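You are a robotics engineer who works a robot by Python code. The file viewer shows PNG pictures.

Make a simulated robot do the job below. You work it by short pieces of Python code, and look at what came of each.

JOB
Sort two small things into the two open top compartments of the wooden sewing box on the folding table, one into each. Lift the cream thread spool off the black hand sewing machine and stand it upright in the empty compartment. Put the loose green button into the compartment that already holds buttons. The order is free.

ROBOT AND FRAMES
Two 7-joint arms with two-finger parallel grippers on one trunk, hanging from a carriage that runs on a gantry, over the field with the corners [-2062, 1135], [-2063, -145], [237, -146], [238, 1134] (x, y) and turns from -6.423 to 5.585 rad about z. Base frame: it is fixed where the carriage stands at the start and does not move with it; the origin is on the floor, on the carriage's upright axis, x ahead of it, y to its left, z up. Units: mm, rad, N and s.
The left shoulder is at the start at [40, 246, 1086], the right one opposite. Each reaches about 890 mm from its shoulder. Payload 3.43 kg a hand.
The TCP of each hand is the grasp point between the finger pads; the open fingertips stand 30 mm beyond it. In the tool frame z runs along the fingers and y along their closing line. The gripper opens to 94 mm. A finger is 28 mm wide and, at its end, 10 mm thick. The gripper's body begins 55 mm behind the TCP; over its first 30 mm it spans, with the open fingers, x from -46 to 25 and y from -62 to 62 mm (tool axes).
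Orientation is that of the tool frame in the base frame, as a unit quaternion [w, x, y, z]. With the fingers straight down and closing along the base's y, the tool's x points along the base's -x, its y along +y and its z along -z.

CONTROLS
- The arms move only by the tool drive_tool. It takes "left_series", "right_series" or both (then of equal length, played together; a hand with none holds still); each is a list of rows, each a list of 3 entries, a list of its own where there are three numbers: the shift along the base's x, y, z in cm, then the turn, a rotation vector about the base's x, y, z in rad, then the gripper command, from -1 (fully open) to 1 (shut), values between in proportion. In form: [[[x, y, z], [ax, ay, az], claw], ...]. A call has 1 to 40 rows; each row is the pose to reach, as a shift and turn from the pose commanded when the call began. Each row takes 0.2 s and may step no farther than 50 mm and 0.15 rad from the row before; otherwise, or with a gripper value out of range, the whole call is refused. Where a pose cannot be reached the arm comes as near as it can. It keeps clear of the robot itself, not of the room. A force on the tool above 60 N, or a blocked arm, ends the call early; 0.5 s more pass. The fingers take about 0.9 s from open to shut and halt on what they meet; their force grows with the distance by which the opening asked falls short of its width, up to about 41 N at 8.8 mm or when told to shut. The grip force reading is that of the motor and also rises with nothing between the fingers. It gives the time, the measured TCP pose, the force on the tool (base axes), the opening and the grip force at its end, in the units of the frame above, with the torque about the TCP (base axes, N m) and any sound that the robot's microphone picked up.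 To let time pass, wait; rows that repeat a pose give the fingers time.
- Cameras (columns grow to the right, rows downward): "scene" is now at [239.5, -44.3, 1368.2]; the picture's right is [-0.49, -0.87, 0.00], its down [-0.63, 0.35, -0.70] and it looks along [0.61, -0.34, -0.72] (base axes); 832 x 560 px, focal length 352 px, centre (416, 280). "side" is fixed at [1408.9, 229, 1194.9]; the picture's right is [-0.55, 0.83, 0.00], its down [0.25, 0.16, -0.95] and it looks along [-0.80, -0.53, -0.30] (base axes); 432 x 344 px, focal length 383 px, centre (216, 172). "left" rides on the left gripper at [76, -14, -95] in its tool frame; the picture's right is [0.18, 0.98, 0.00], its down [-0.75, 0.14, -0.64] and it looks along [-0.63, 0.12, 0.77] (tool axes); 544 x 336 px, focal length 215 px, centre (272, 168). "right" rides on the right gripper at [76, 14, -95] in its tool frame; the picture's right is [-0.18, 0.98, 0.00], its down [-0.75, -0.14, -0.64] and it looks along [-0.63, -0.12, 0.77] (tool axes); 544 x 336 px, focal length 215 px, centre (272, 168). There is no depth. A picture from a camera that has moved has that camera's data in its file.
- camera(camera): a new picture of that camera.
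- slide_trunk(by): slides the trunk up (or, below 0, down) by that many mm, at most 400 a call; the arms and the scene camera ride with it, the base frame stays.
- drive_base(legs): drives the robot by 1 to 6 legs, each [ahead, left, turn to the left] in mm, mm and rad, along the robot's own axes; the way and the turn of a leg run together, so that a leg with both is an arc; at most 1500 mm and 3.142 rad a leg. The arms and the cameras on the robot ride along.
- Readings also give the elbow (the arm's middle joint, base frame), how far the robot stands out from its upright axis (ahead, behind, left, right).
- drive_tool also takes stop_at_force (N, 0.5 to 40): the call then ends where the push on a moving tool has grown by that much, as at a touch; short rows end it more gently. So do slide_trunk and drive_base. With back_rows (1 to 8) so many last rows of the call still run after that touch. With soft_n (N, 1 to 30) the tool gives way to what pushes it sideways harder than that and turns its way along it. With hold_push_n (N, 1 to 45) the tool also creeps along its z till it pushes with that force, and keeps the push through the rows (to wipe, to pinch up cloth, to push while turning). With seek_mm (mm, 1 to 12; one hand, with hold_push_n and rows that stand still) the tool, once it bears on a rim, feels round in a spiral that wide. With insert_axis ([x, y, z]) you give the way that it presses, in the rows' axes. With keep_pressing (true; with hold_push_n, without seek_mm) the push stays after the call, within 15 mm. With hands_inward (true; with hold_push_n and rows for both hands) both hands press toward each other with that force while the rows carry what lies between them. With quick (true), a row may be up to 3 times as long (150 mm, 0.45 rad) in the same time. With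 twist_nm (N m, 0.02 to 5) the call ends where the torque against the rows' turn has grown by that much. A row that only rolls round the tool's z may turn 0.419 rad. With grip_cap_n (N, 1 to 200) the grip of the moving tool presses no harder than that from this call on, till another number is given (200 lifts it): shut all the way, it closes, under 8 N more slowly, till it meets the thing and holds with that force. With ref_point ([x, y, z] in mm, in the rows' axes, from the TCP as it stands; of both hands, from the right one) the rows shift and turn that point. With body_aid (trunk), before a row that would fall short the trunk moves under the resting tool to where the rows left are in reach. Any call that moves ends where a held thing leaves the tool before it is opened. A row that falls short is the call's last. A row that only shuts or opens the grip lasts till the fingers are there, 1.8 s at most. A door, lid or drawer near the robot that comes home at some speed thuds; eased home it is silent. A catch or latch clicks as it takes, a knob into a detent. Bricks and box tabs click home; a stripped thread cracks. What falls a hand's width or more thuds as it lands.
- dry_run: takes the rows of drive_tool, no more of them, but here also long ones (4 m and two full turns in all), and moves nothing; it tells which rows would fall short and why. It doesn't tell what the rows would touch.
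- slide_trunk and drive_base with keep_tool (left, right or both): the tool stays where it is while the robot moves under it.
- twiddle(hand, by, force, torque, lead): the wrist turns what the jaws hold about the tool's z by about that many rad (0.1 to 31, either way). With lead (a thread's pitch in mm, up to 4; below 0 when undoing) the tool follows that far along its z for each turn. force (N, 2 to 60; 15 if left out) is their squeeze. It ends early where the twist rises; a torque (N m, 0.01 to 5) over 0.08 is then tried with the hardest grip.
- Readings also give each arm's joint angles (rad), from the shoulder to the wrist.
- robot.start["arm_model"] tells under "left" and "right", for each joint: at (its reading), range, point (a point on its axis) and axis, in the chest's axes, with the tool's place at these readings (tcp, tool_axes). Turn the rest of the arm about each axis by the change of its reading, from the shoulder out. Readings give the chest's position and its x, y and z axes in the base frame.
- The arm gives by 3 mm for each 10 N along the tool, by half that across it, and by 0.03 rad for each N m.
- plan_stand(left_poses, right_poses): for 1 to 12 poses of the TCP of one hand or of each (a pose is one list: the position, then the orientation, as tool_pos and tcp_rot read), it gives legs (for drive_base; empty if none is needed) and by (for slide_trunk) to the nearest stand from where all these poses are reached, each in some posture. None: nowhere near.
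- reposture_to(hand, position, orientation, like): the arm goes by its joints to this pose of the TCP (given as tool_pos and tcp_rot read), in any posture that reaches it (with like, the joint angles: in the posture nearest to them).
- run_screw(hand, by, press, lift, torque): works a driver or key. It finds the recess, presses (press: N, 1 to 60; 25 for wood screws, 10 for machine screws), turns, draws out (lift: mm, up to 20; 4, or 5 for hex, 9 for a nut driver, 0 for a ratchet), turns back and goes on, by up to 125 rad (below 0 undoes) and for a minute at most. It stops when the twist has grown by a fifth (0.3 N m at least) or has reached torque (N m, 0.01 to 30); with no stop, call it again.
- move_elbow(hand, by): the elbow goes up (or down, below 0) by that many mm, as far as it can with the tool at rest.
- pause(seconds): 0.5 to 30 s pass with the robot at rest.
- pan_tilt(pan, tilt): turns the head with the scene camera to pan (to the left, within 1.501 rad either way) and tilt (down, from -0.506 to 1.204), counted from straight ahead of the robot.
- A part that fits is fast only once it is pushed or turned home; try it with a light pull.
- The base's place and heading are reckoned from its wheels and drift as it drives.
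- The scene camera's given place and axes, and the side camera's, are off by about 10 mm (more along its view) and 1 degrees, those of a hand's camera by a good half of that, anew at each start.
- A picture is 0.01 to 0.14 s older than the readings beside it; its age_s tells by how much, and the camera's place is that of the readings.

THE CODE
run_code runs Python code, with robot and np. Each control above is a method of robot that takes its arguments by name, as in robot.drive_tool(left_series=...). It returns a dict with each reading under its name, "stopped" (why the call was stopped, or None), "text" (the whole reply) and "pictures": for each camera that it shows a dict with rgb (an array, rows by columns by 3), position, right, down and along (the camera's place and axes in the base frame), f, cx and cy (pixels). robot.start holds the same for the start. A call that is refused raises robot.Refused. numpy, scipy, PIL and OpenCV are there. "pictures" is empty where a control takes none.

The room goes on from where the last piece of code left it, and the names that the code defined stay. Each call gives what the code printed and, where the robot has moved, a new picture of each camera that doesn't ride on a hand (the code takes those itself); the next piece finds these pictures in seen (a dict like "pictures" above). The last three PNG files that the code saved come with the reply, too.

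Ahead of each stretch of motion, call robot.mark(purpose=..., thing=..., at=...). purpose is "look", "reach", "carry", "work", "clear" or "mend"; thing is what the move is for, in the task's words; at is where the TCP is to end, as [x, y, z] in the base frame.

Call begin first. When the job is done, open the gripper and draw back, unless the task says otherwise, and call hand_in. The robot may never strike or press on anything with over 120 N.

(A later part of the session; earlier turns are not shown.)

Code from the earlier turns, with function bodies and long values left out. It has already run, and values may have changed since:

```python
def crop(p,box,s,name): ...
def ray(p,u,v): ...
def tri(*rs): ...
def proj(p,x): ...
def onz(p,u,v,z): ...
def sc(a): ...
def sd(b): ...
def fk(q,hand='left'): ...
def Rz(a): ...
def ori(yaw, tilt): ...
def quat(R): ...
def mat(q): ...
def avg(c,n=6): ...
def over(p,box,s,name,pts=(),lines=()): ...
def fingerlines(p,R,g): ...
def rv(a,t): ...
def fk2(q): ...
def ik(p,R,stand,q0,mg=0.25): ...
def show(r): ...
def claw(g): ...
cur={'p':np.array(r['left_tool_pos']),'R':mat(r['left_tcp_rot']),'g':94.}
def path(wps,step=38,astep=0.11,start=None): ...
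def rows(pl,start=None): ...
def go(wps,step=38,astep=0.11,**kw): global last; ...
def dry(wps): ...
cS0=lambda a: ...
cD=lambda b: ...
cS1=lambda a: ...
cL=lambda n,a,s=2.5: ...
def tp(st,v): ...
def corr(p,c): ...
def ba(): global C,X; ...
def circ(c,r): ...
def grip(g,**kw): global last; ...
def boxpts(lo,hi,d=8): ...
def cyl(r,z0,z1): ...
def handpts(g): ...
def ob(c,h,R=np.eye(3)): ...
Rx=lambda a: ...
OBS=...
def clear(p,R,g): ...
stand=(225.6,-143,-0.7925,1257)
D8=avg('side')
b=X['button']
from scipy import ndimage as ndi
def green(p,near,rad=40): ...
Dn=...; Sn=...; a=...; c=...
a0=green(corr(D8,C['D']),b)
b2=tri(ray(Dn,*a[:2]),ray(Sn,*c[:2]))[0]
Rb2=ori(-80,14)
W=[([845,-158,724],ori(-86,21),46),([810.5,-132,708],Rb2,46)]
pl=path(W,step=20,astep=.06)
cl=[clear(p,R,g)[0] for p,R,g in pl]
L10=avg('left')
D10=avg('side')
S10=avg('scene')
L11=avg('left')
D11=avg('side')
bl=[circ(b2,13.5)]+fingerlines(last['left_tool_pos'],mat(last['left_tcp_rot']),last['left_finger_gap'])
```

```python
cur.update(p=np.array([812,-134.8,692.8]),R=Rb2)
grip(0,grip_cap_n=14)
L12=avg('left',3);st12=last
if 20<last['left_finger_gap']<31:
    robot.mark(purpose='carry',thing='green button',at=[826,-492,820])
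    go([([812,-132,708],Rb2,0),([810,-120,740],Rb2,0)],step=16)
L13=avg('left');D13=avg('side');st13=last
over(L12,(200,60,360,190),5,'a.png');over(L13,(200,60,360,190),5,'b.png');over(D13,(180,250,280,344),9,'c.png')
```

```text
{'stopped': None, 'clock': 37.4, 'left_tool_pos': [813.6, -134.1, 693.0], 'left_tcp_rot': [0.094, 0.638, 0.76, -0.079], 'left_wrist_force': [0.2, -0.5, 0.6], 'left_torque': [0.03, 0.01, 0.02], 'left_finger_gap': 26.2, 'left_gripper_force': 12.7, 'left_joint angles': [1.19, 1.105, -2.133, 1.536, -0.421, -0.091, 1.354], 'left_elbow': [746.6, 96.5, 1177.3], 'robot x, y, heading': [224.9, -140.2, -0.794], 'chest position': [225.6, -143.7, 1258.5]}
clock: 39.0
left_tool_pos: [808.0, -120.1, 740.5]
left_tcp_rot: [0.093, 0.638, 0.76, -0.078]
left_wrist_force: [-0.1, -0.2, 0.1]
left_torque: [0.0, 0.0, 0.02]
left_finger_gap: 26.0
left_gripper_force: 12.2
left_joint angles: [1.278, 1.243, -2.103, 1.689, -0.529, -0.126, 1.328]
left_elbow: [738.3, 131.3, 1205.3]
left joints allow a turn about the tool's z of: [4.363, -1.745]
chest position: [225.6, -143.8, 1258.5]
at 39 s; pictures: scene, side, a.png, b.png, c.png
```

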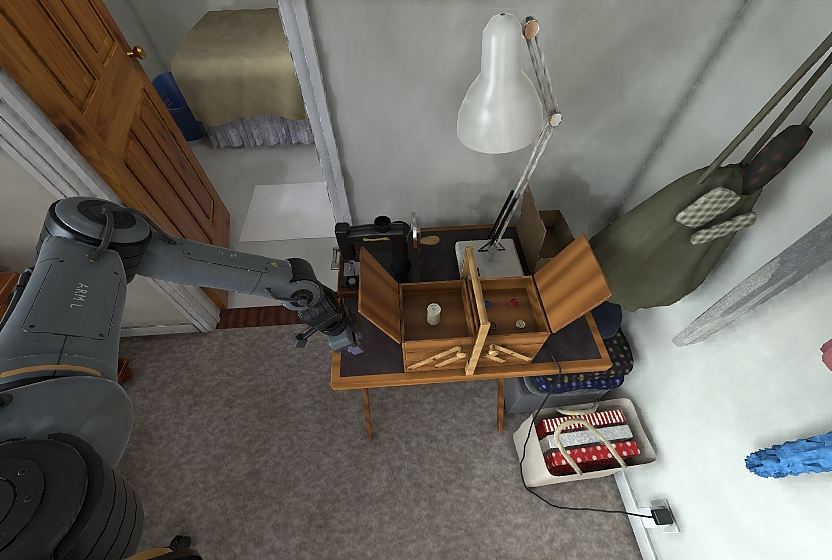

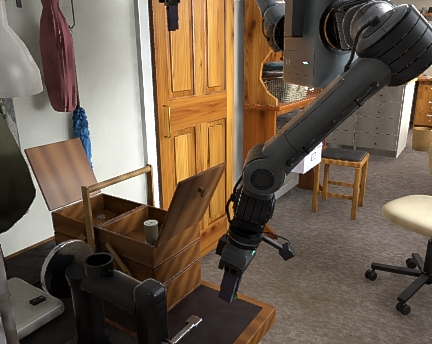

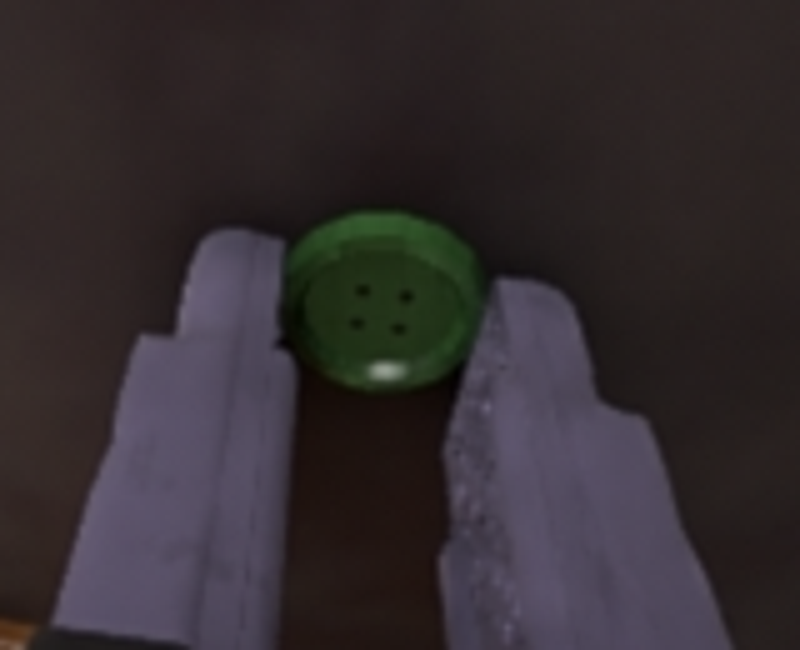

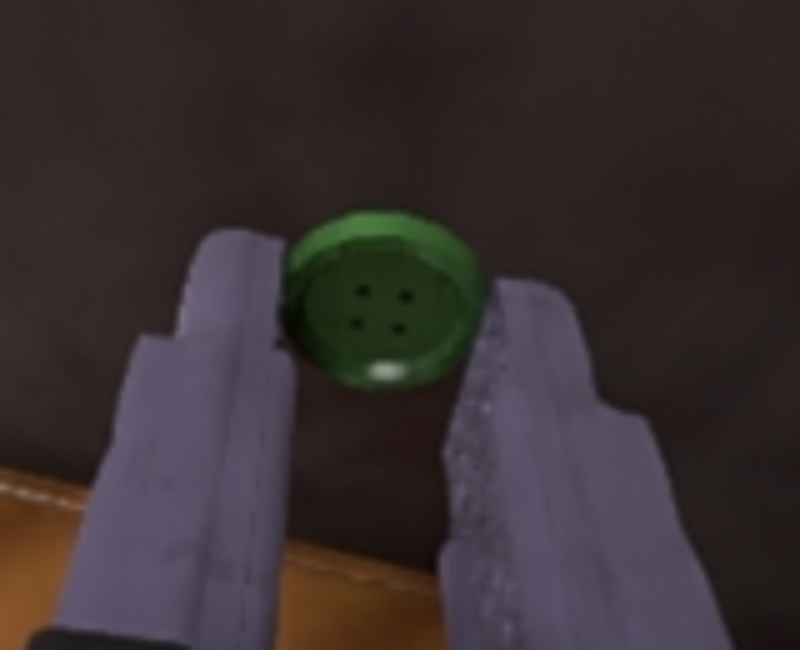

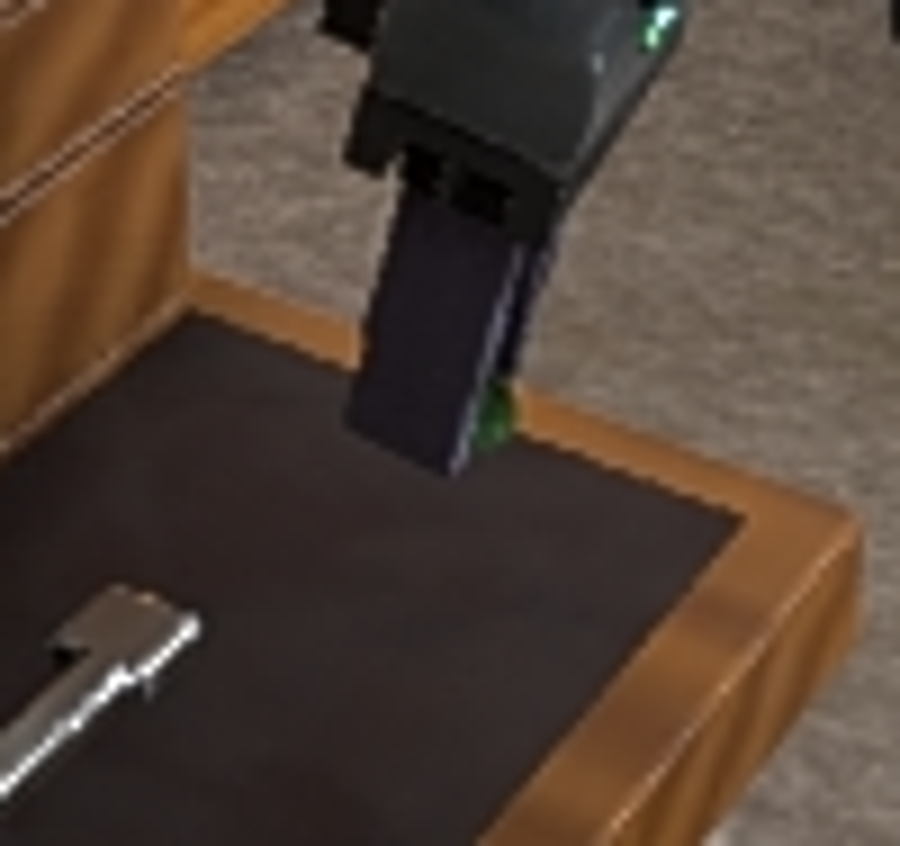

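```python
for k in ('whitebtn','red','blue','brown'): OBS.pop(k,None)
OBS['spool']=ob((826,-318,811),(16,16,25));OBS['lamp']=ob((1050,-455,1270),(85,85,150))
for yaw in (-10,-15,-20,-25):
    Rr=ori(yaw,14);pr=np.array([822,-491,819.5])
    w=handpts(37)['fing']@Rr.T+pr;w=w[w[:,2]<797]
    print(yaw,[c for c in clear(pr,Rr,37) if c[2]!='boxlow'][:3],[round(np.linalg.norm((w-X[k])[:,:2],axis=1).min()-10.5) for k in ('whitebtn','red','blue','brown')])
Rr=ori(-16,14)
W=[([810,-85,830],ori(-80,14),0),([810,-80,930],ori(-78,14),0),([810,-105,1015],ori(-72,14),0),([810,-185,1056],ori(-60,14),0),([812,-330,1042],ori(-38,14),0),([816,-450,1005],ori(-20,14),0),([822,-492,930],Rr,0),([822,-492,834],Rr,0)]
pl=path(W,step=36);q=np.array(last['left_joint angles'])
for p,R,g in pl:
    q,e,pts=ik(p,R,stand,q);print(p.round(),clear(p,R,26)[0],round(e),q,pts[4].round(),pts[3].round())
print(robot.dry_run(left_series=rows(pl))['text'])
```

```text
-10 [(21.9, 'body', 'handle'), (28.2, 'body', 'wallM'), (29.7, 'wrist', 'handle')] [4, 8, 5, 13]
-15 [(19.8, 'body', 'handle'), (26.7, 'body', 'wallM'), (26.8, 'wrist', 'handle')] [3, 10, 6, 16]
-20 [(18.2, 'body', 'handle'), (24.5, 'wrist', 'handle'), (25.6, 'body', 'wallM')] [2, 12, 8, 18]
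-25 [(17.0, 'body', 'handle'), (17.0, 'cam', 'postN'), (18.4, 'cam', 'handle')] [2, 13, 10, 20]
[ 810. -114.  751.] (39.9, 'wrist', 'knob') 0 [ 1.3   1.28 -2.1   1.72 -0.56 -0.12  1.32] [ 808.  -46. 1010.] [ 735.  143. 1210.]
[ 810. -102.  774.] (45.6, 'wrist', 'knob') 0 [ 1.35  1.36 -2.08  1.78 -0.62 -0.13  1.3 ] [ 808.  -34. 1033.] [ 725.  164. 1221.]
[810. -89. 806.] (52.2, 'back', 'knob') 0 [ 1.41  1.45 -2.05  1.86 -0.72 -0.12  1.28] [ 807.  -22. 1065.] [ 712.  189. 1232.]
[810. -84. 839.] (47.9, 'back', 'knob') 0 [ 1.46  1.52 -2.    1.92 -0.83 -0.12  1.29] [ 807.  -16. 1098.] [ 700.  207. 1239.]
[810. -82. 874.] (41.8, 'back', 'knob') 0 [ 1.52  1.58 -1.94  1.98 -0.94 -0.11  1.32] [ 805.  -15. 1133.] [ 689.  220. 1244.]
[810. -80. 908.] (47.5, 'back', 'lidL') 0 [ 1.58  1.62 -1.88  2.03 -1.06 -0.08  1.36] [ 803.  -14. 1168.] [ 681.  230. 1248.]
[810. -81. 942.] (52.2, 'back', 'lidL') 0 [ 1.63  1.64 -1.81  2.07 -1.17 -0.05  1.42] [ 800.  -16. 1202.] [ 675.  236. 1250.]
[810. -88. 979.] (47.3, 'fing', 'knob') 0 [ 1.65  1.64 -1.71  2.1  -1.28 -0.02  1.51] [ 795.  -25. 1239.] [ 677.  234. 1253.]
[ 810. -102. 1010.] (35.6, 'fing', 'lidL') 0 [ 1.66  1.6  -1.61  2.11 -1.37  0.01  1.61] [ 790.  -40. 1270.] [ 686.  225. 1258.]
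[ 810. -122. 1032.] (29.8, 'fing', 'lidL') 0 [ 1.76  1.54 -1.64  2.12 -1.43  0.02  1.75] [ 785.  -62. 1292.] [ 699.  208. 1263.]
[ 810. -155. 1050.] (35.9, 'fing', 'lidL') 0 [ 2.04  1.42 -1.91  2.1  -1.42  0.04  1.93] [ 778.  -97. 1310.] [ 718.  180. 1284.]
[ 810. -190. 1056.] (40.4, 'fing', 'lidL') 0 [ 2.26  1.27 -2.18  2.08 -1.31  0.07  2.1 ] [ 772. -134. 1315.] [ 729.  148. 1322.]
[ 810. -223. 1055.] (51.3, 'fing', 'lidL') 0 [ 2.26  1.14 -2.24  2.04 -1.23  0.07  2.27] [ 767. -170. 1314.] [ 738.  111. 1346.]
[ 811. -257. 1052.] (75.7, 'fing', 'lidL') 0 [ 2.2   1.02 -2.21  1.98 -1.2   0.07  2.42] [ 763. -208. 1311.] [ 746.   72. 1359.]
[ 811. -292. 1047.] (103.9, 'fing', 'lidL') 0 [ 2.14  0.9  -2.19  1.9  -1.18  0.07  2.55] [ 759. -247. 1306.] [ 750.   32. 1366.]
[ 812. -326. 1043.] (91.0, 'fing', 'handle') 0 [ 2.09  0.79 -2.16  1.81 -1.17  0.08  2.67] [ 755. -285. 1301.] [ 750.   -8. 1368.]
[ 813. -361. 1037.] (71.9, 'fing', 'handle') 0 [ 2.02  0.68 -2.12  1.7  -1.18  0.09  2.76] [ 752. -324. 1295.] [ 748.  -48. 1364.]
[ 814. -397. 1028.] (60.3, 'fing', 'handle') 0 [ 1.92  0.58 -2.04  1.55 -1.23  0.07  2.82] [ 752. -365. 1287.] [ 745.  -87. 1347.]
[ 815. -430. 1016.] (48.7, 'fing', 'handle') 0 [ 1.85  0.48 -1.98  1.4  -1.26  0.05  2.86] [ 752. -403. 1275.] [ 737. -124. 1330.]
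[ 816. -455. 1001.] (37.2, 'fing', 'handle') 0 [ 1.78  0.39 -1.94  1.25 -1.29  0.03  2.88] [ 753. -433. 1261.] [ 727. -154. 1312.]
[ 819. -477.  974.] (38.8, 'fing', 'handle') 0 [ 1.69  0.31 -1.91  1.1  -1.28  0.01  2.85] [ 757. -457. 1234.] [ 715. -180. 1287.]
[ 822. -491.  940.] (40.7, 'body', 'handle') 0 [ 1.6   0.25 -1.89  0.95 -1.26 -0.03  2.81] [ 762. -473. 1200.] [ 703. -200. 1259.]
[ 822. -492.  907.] (18.0, 'body', 'handle') 0 [ 1.53  0.23 -1.86  0.89 -1.23 -0.08  2.77] [ 765. -474. 1169.] [ 699. -205. 1235.]
[ 822. -492.  873.] (15.7, 'body', 'handle') 0 [ 1.47  0.2  -1.88  0.83 -1.17 -0.08  2.75] [ 766. -473. 1135.] [ 692. -210. 1215.]
[ 822. -492.  847.] (13.9, 'body', 'handle') 0 [ 1.43  0.17 -1.9   0.77 -1.12 -0.07  2.73] [ 765. -473. 1108.] [ 684. -216. 1199.]
[ 822. -492.  834.] (13.9, 'body', 'handle') 0 [ 1.41  0.16 -1.91  0.73 -1.1  -0.07  2.72] [ 765. -473. 1095.] [ 680. -219. 1191.]
every row is in reach
at 39 s; pictures: scene, side
```

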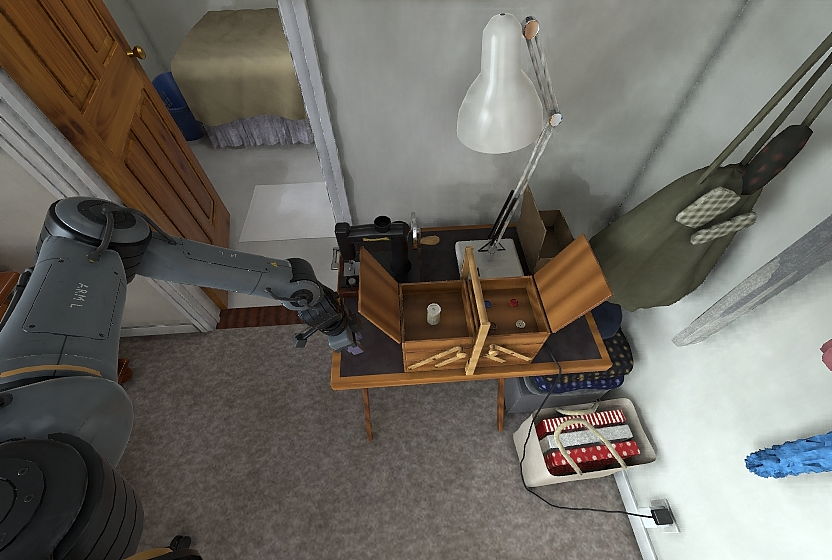

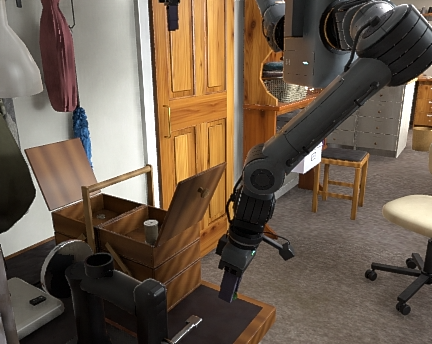

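```python
Rr=ori(-13,14)
W=[([810,-85,830],ori(-80,14),0),([810,-80,930],ori(-78,14),0),([810,-103,1018],ori(-72,14),0),([810,-185,1058],ori(-60,14),0),([812,-330,1045],ori(-40,14),0),([818,-460,1008],ori(-21,14),0),([826,-503,930],Rr,0),([827,-503,834],Rr,0)]
pl=path(W,step=34);print(min(clear(p,R,26)[0] for p,R,g in pl[:-1]))
x=robot.dry_run(left_series=rows(pl));print(x['text'])
if 'every row is in reach' in x['text']:
    robot.mark(purpose='carry',thing='green button',at=[827,-503,820])
    go(W,step=34)
L14=avg('left');D14=avg('side');S14=avg('scene');st14=last
over(L14,(0,0,544,336),2.4,'a.png');over(D14,(10,90,230,270),5,'b.png');over(S14,(380,190,620,390),4.5,'c.png')
```

```text
(26.7, 'body', 'handle')
every row is in reach
clock: 44.8
left_tool_pos: [824.7, -502.9, 834.6]
left_tcp_rot: [0.119, 0.115, 0.986, -0.013]
left_wrist_force: [0.4, 0.7, 0.1]
left_torque: [0.03, -0.04, -0.02]
left_finger_gap: 26.0
left_gripper_force: 12.1
left_joint angles: [1.408, 0.049, -2.032, 0.562, -1.077, 0.073, 2.759]
left_elbow: [654.7, -244.0, 1189.8]
left joints allow a turn about the tool's z of: [6.109, -4.014]
chest position: [225.6, -143.7, 1258.8]
at 45 s; pictures: scene, side, a.png, b.png, c.png
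```

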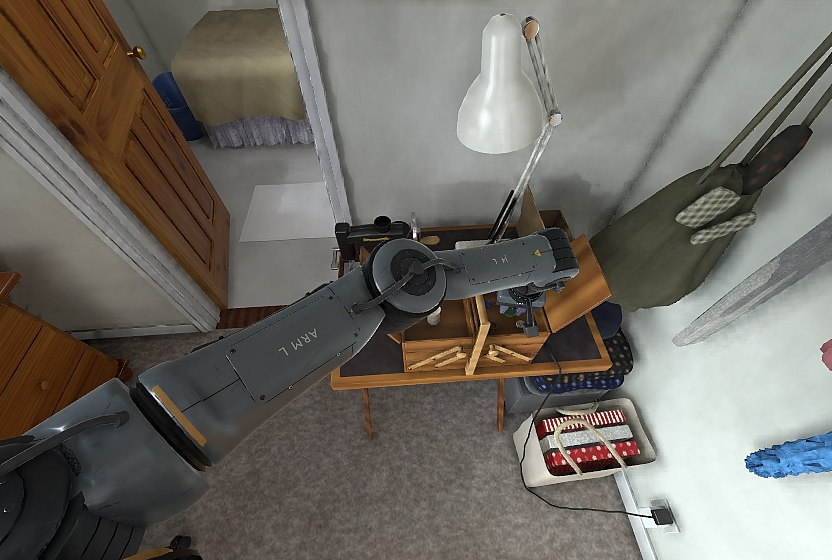

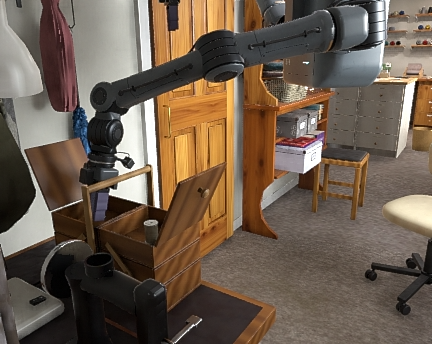

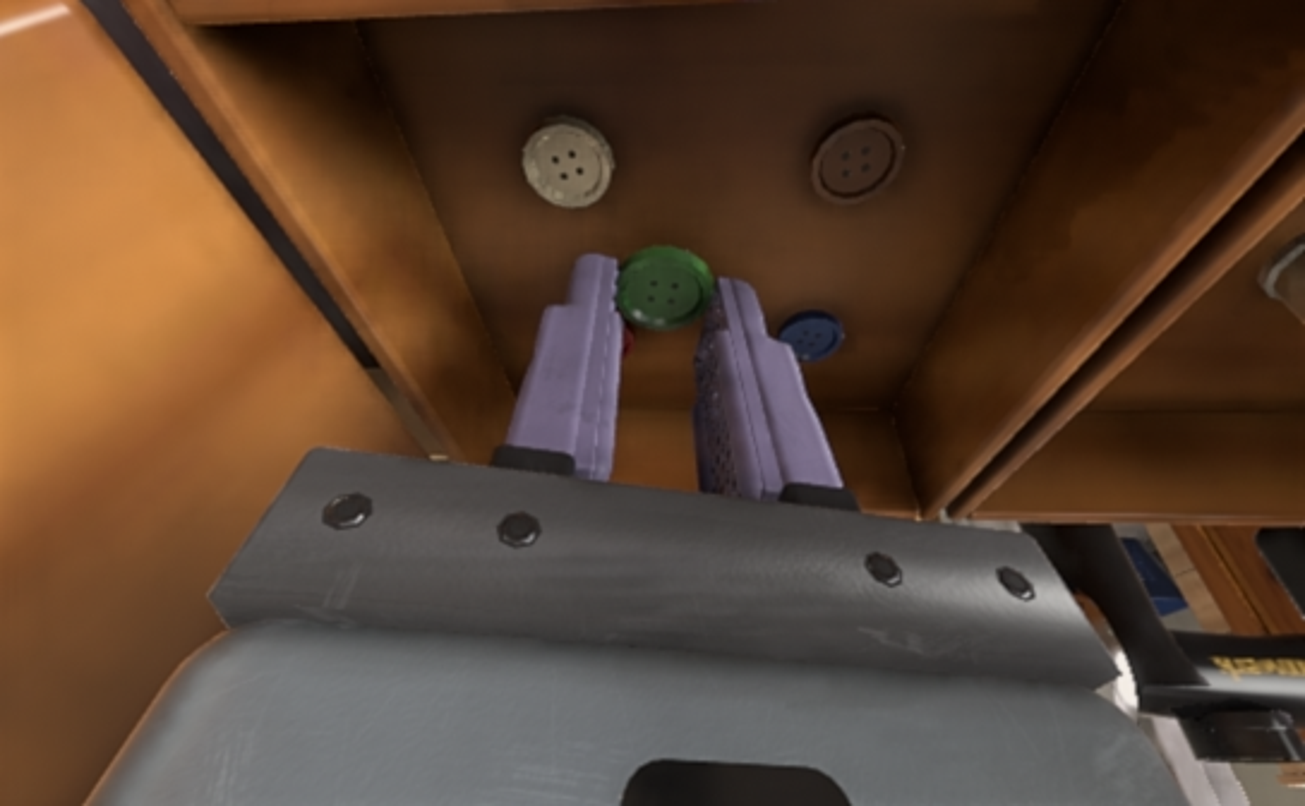

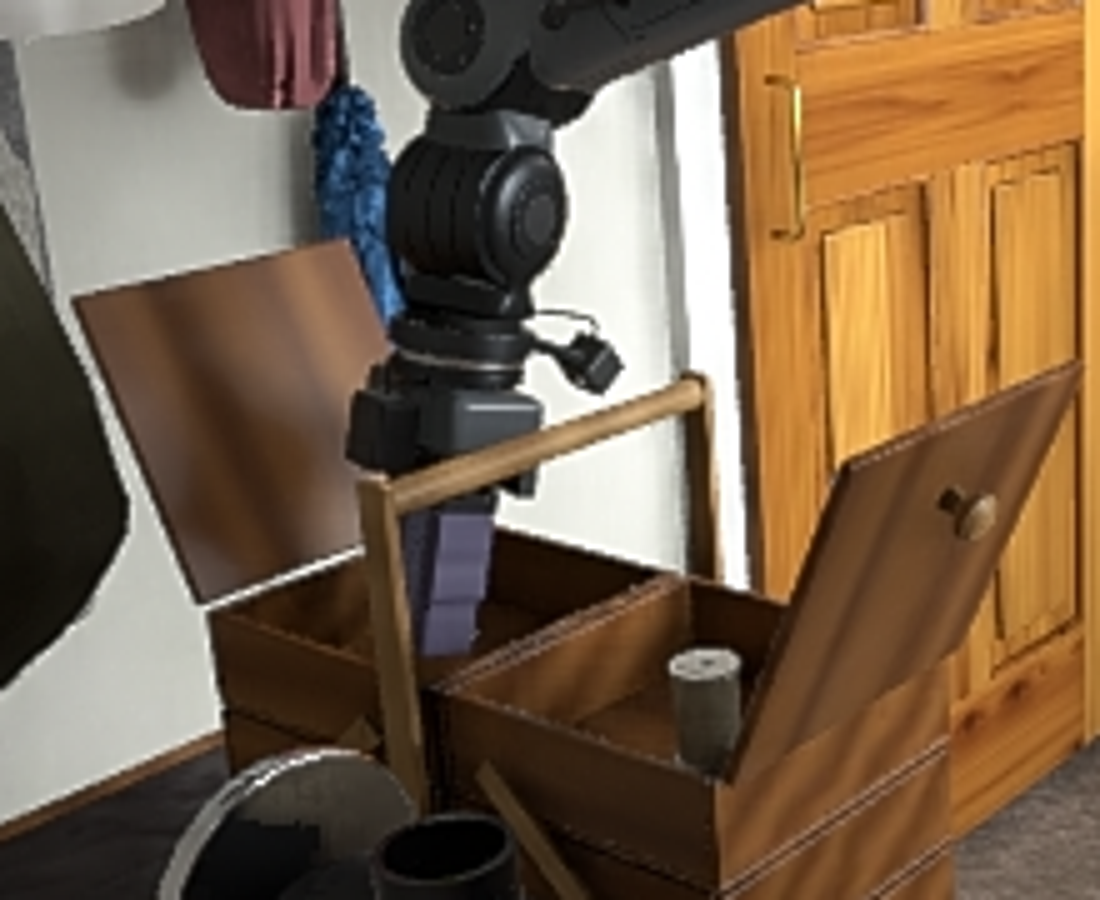

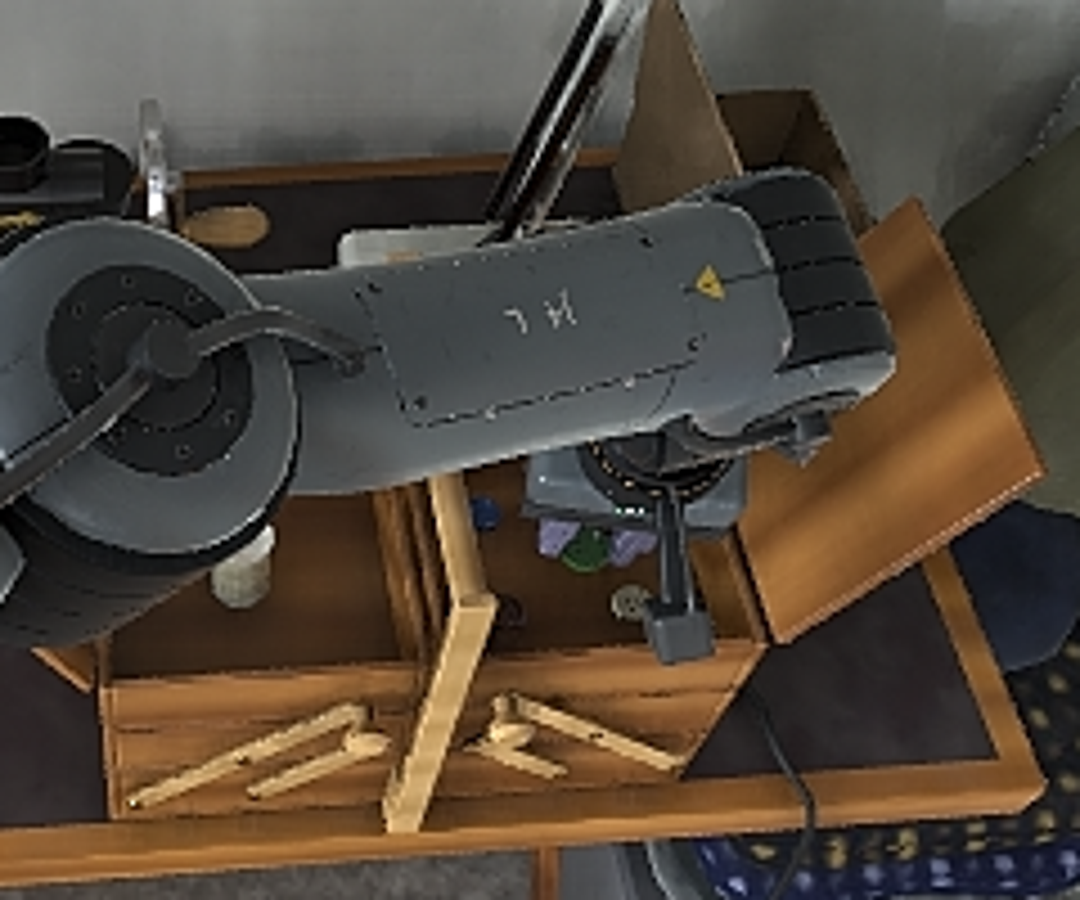

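```python
go([([828,-501,813],Rr,0)],step=2.5,stop_at_force=2.5)
z=last['left_tool_pos'][2];print(tp(last,(14,0,30)))
if last['stopped'] and z<822.5:
    cur.update(p=np.array([827.7,-501.5,z]),R=Rr)
    robot.mark(purpose='clear',thing='green button',at=[700,-450,1070])
    grip(37)
L15=avg('left');over(L15,(130,0,420,220),4,'a.png')
```

```text
clock: 47.0
left_tool_pos: [826.8, -502.7, 821.0]
left_tcp_rot: [0.119, 0.114, 0.986, -0.013]
left_wrist_force: [0.7, -1.0, -0.7]
left_torque: [-0.02, -0.03, 0.02]
left_finger_gap: 26.0
left_gripper_force: 12.0
left_joint angles: [1.375, 0.019, -2.046, 0.49, -1.058, 0.093, 2.737]
left_elbow: [643.2, -246.9, 1177.0]
left joints allow a turn about the tool's z of: [6.109, -4.887]
chest position: [225.6, -143.7, 1258.7]
stopped in row 9 (left hand): the force on the tool changed by as much as was asked; the commanded pose now lies on the row's line, as far along as the tool got
[ 820.52 -501.18  788.53]
{'stopped': None, 'clock': 47.7, 'left_tool_pos': [826.8, -502.7, 821.0], 'left_tcp_rot': [0.119, 0.114, 0.986, -0.013], 'left_wrist_force': [-0.2, -0.3, -0.9], 'left_torque': [0.02, -0.02, 0.0], 'left_finger_gap': 37.1, 'left_gripper_force': 0.1, 'left_joint angles': [1.375, 0.019, -2.046, 0.49, -1.058, 0.093, 2.737], 'left_elbow': [643.2, -246.9, 1177.0], 'robot x, y, heading': [224.9, -140.2, -0.794], 'chest position': [225.6, -143.7, 1258.8]}
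at 48 s; pictures: scene, side, a.png
```

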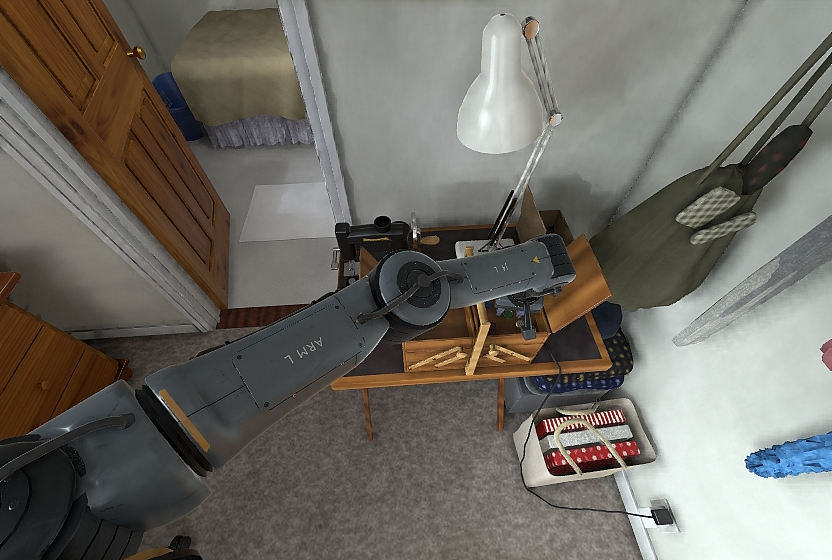

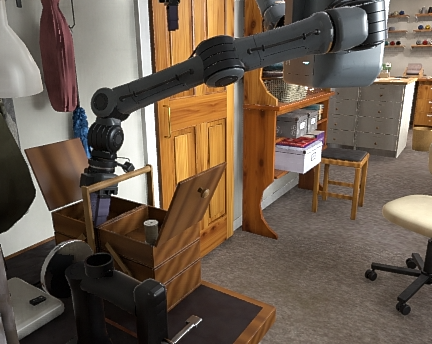

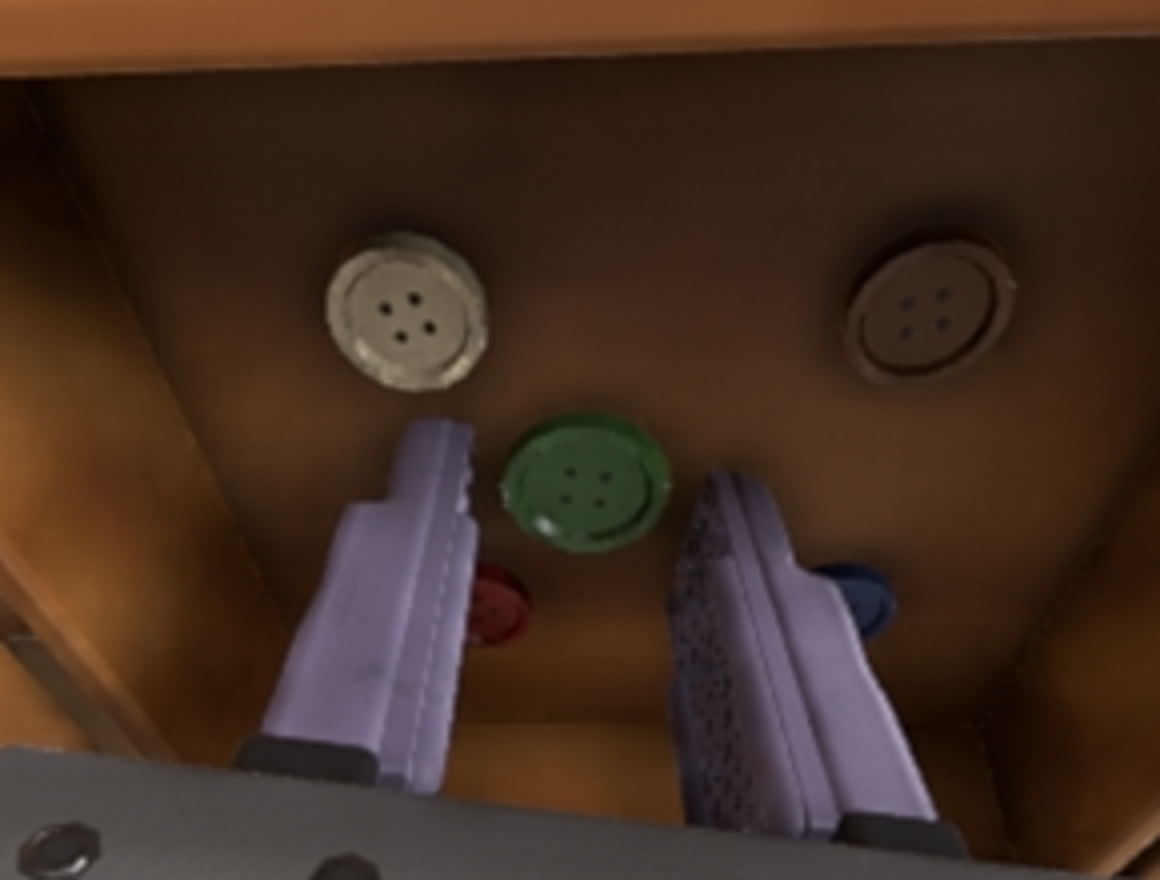

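```python
W=[([824,-504,870],Rr,37),([790,-508,975],ori(-20,13),45),([665,-505,1090],ori(-42,4),94)]
pl=path(W,step=34);print([clear(p,R,g)[0] for p,R,g in pl])
x=robot.dry_run(left_series=rows(pl));print(x['text'])
if 'every row is in reach' in x['text'] and min(clear(p,R,g)[0][0] for p,R,g in pl[1:])>20:
    robot.mark(purpose='clear',thing='green button',at=[665,-505,1090])
    go(W,step=34)
over(avg('scene'),(320,190,620,400),4.5,'a.png');over(avg('side'),(0,120,300,344),4,'b.png');over(avg('left'),(0,0,544,336),2.4,'c.png')
```

```text
[(13.9, 'fing', 'boxlow'), (25.2, 'fing', 'wallR'), (30.0, 'body', 'handle'), (36.8, 'body', 'handle'), (54.7, 'fing', 'handle'), (60.5, 'fing', 'handle'), (66.5, 'fing', 'handle'), (79.8, 'fing', 'handle'), (96.2, 'fing', 'handle'), (113.1, 'fing', 'handle'), (127.1, 'fing', 'handle'), (134.1, 'fing', 'handle')]
every row is in reach
clock: 50.6
left_tool_pos: [664.9, -505.5, 1090.0]
left_tcp_rot: [0.032, 0.357, 0.933, -0.012]
left_wrist_force: [0.6, 0.3, -0.5]
left_torque: [-0.02, 0.0, 0.0]
left_finger_gap: 93.9
left_gripper_force: 0.0
left_joint angles: [2.021, 0.155, -2.014, 1.347, -1.286, 0.45, 2.803]
left_elbow: [663.8, -202.2, 1394.5]
left joints allow a turn about the tool's z of: [6.109, -0.175]
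chest position: [225.6, -143.7, 1258.9]
at 51 s; pictures: scene, side, a.png, b.png, c.png
```

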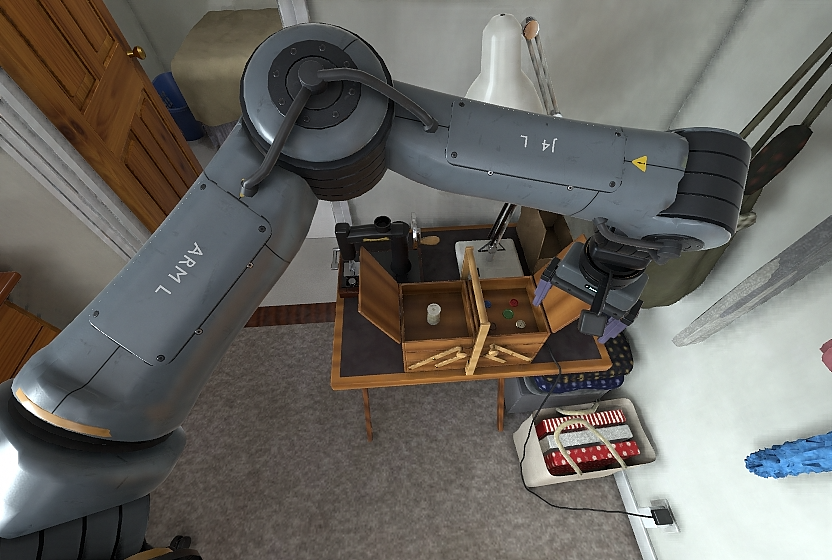

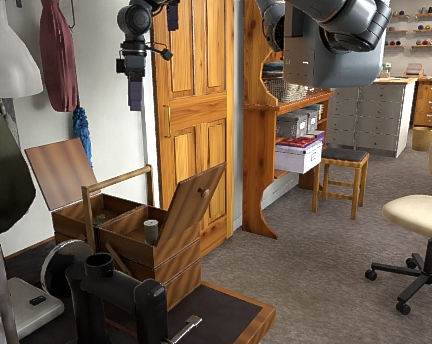

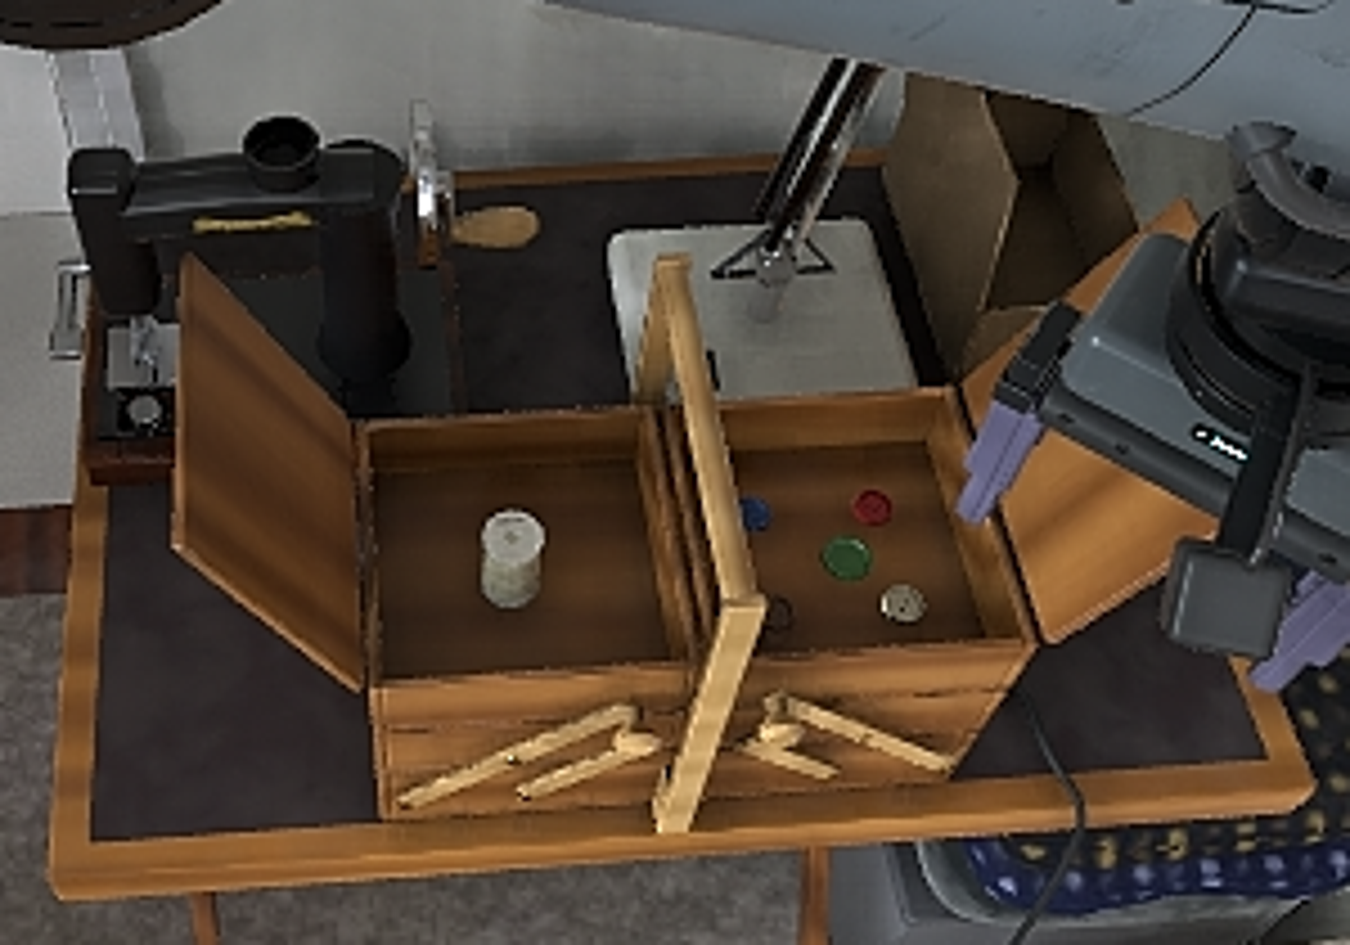

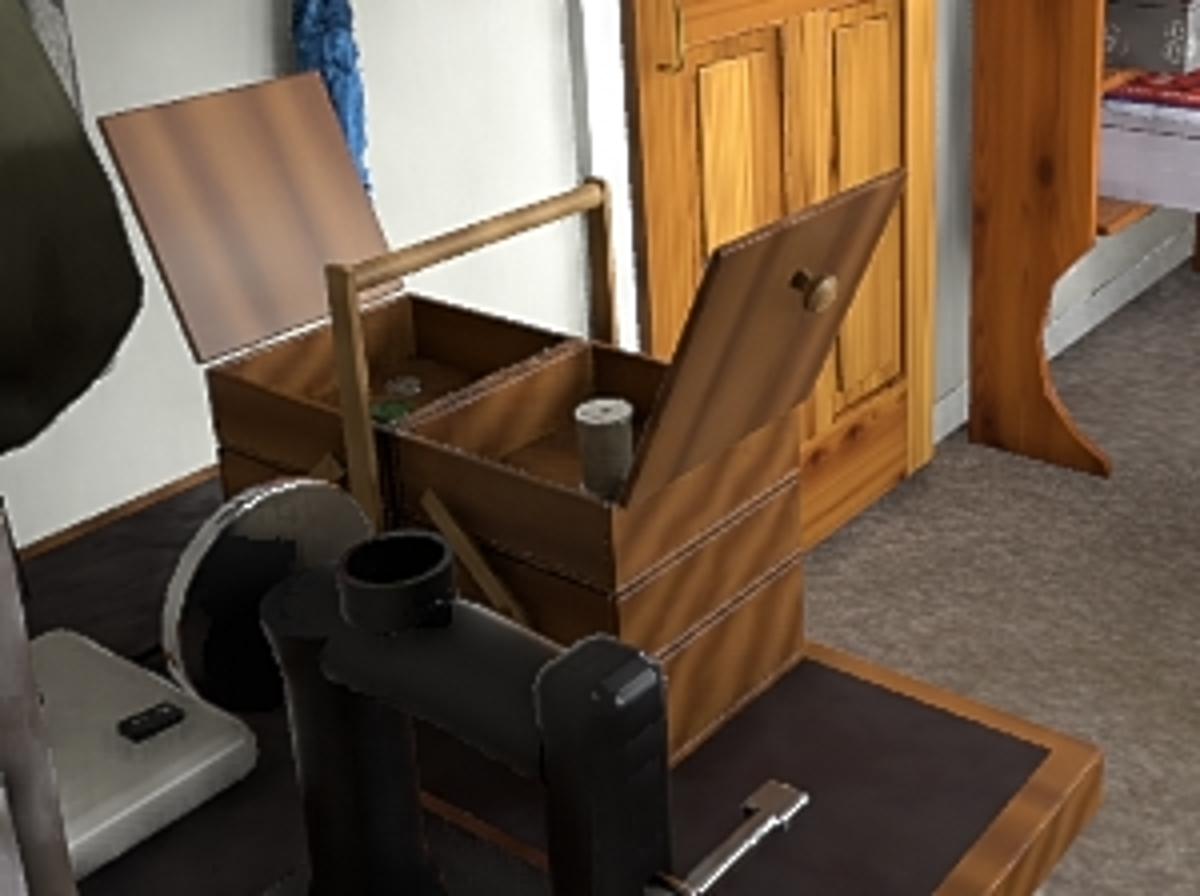

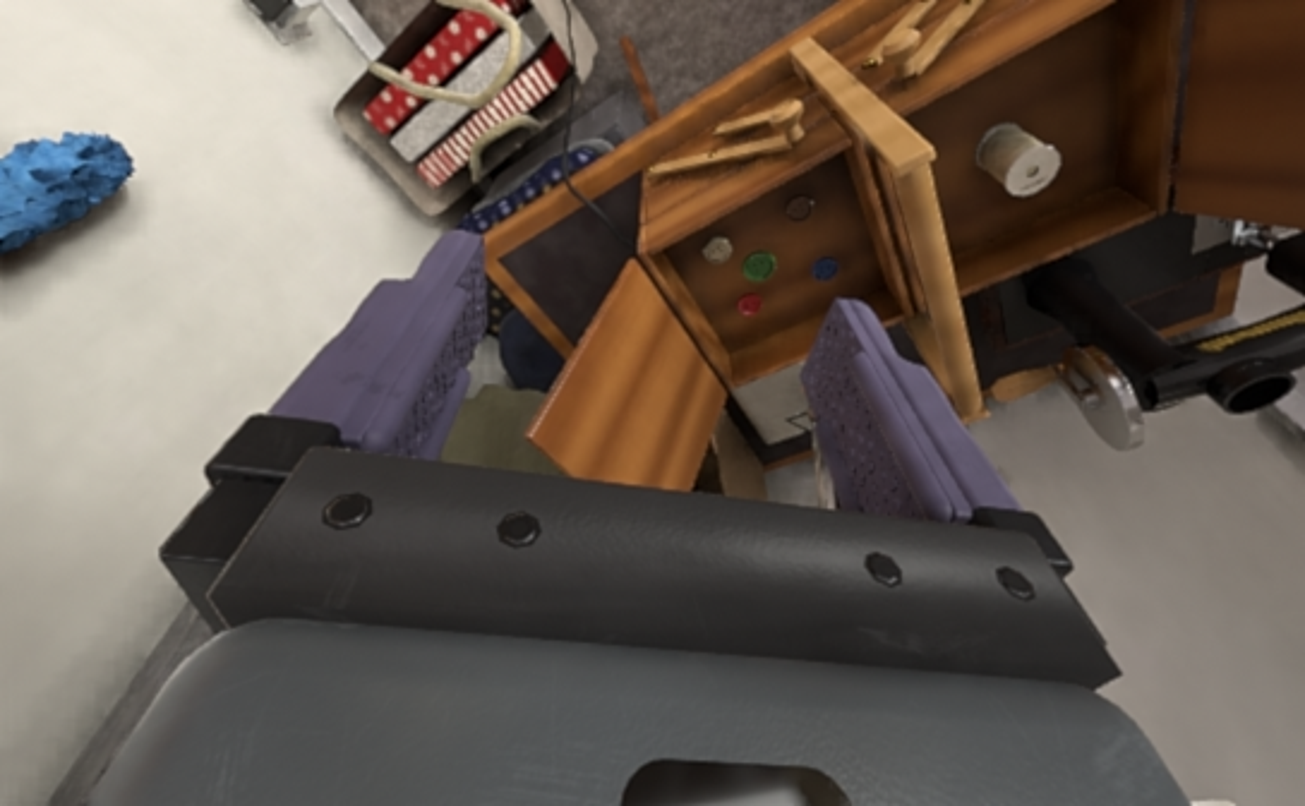

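Request:
hand_in()

```text
Handed in.
```

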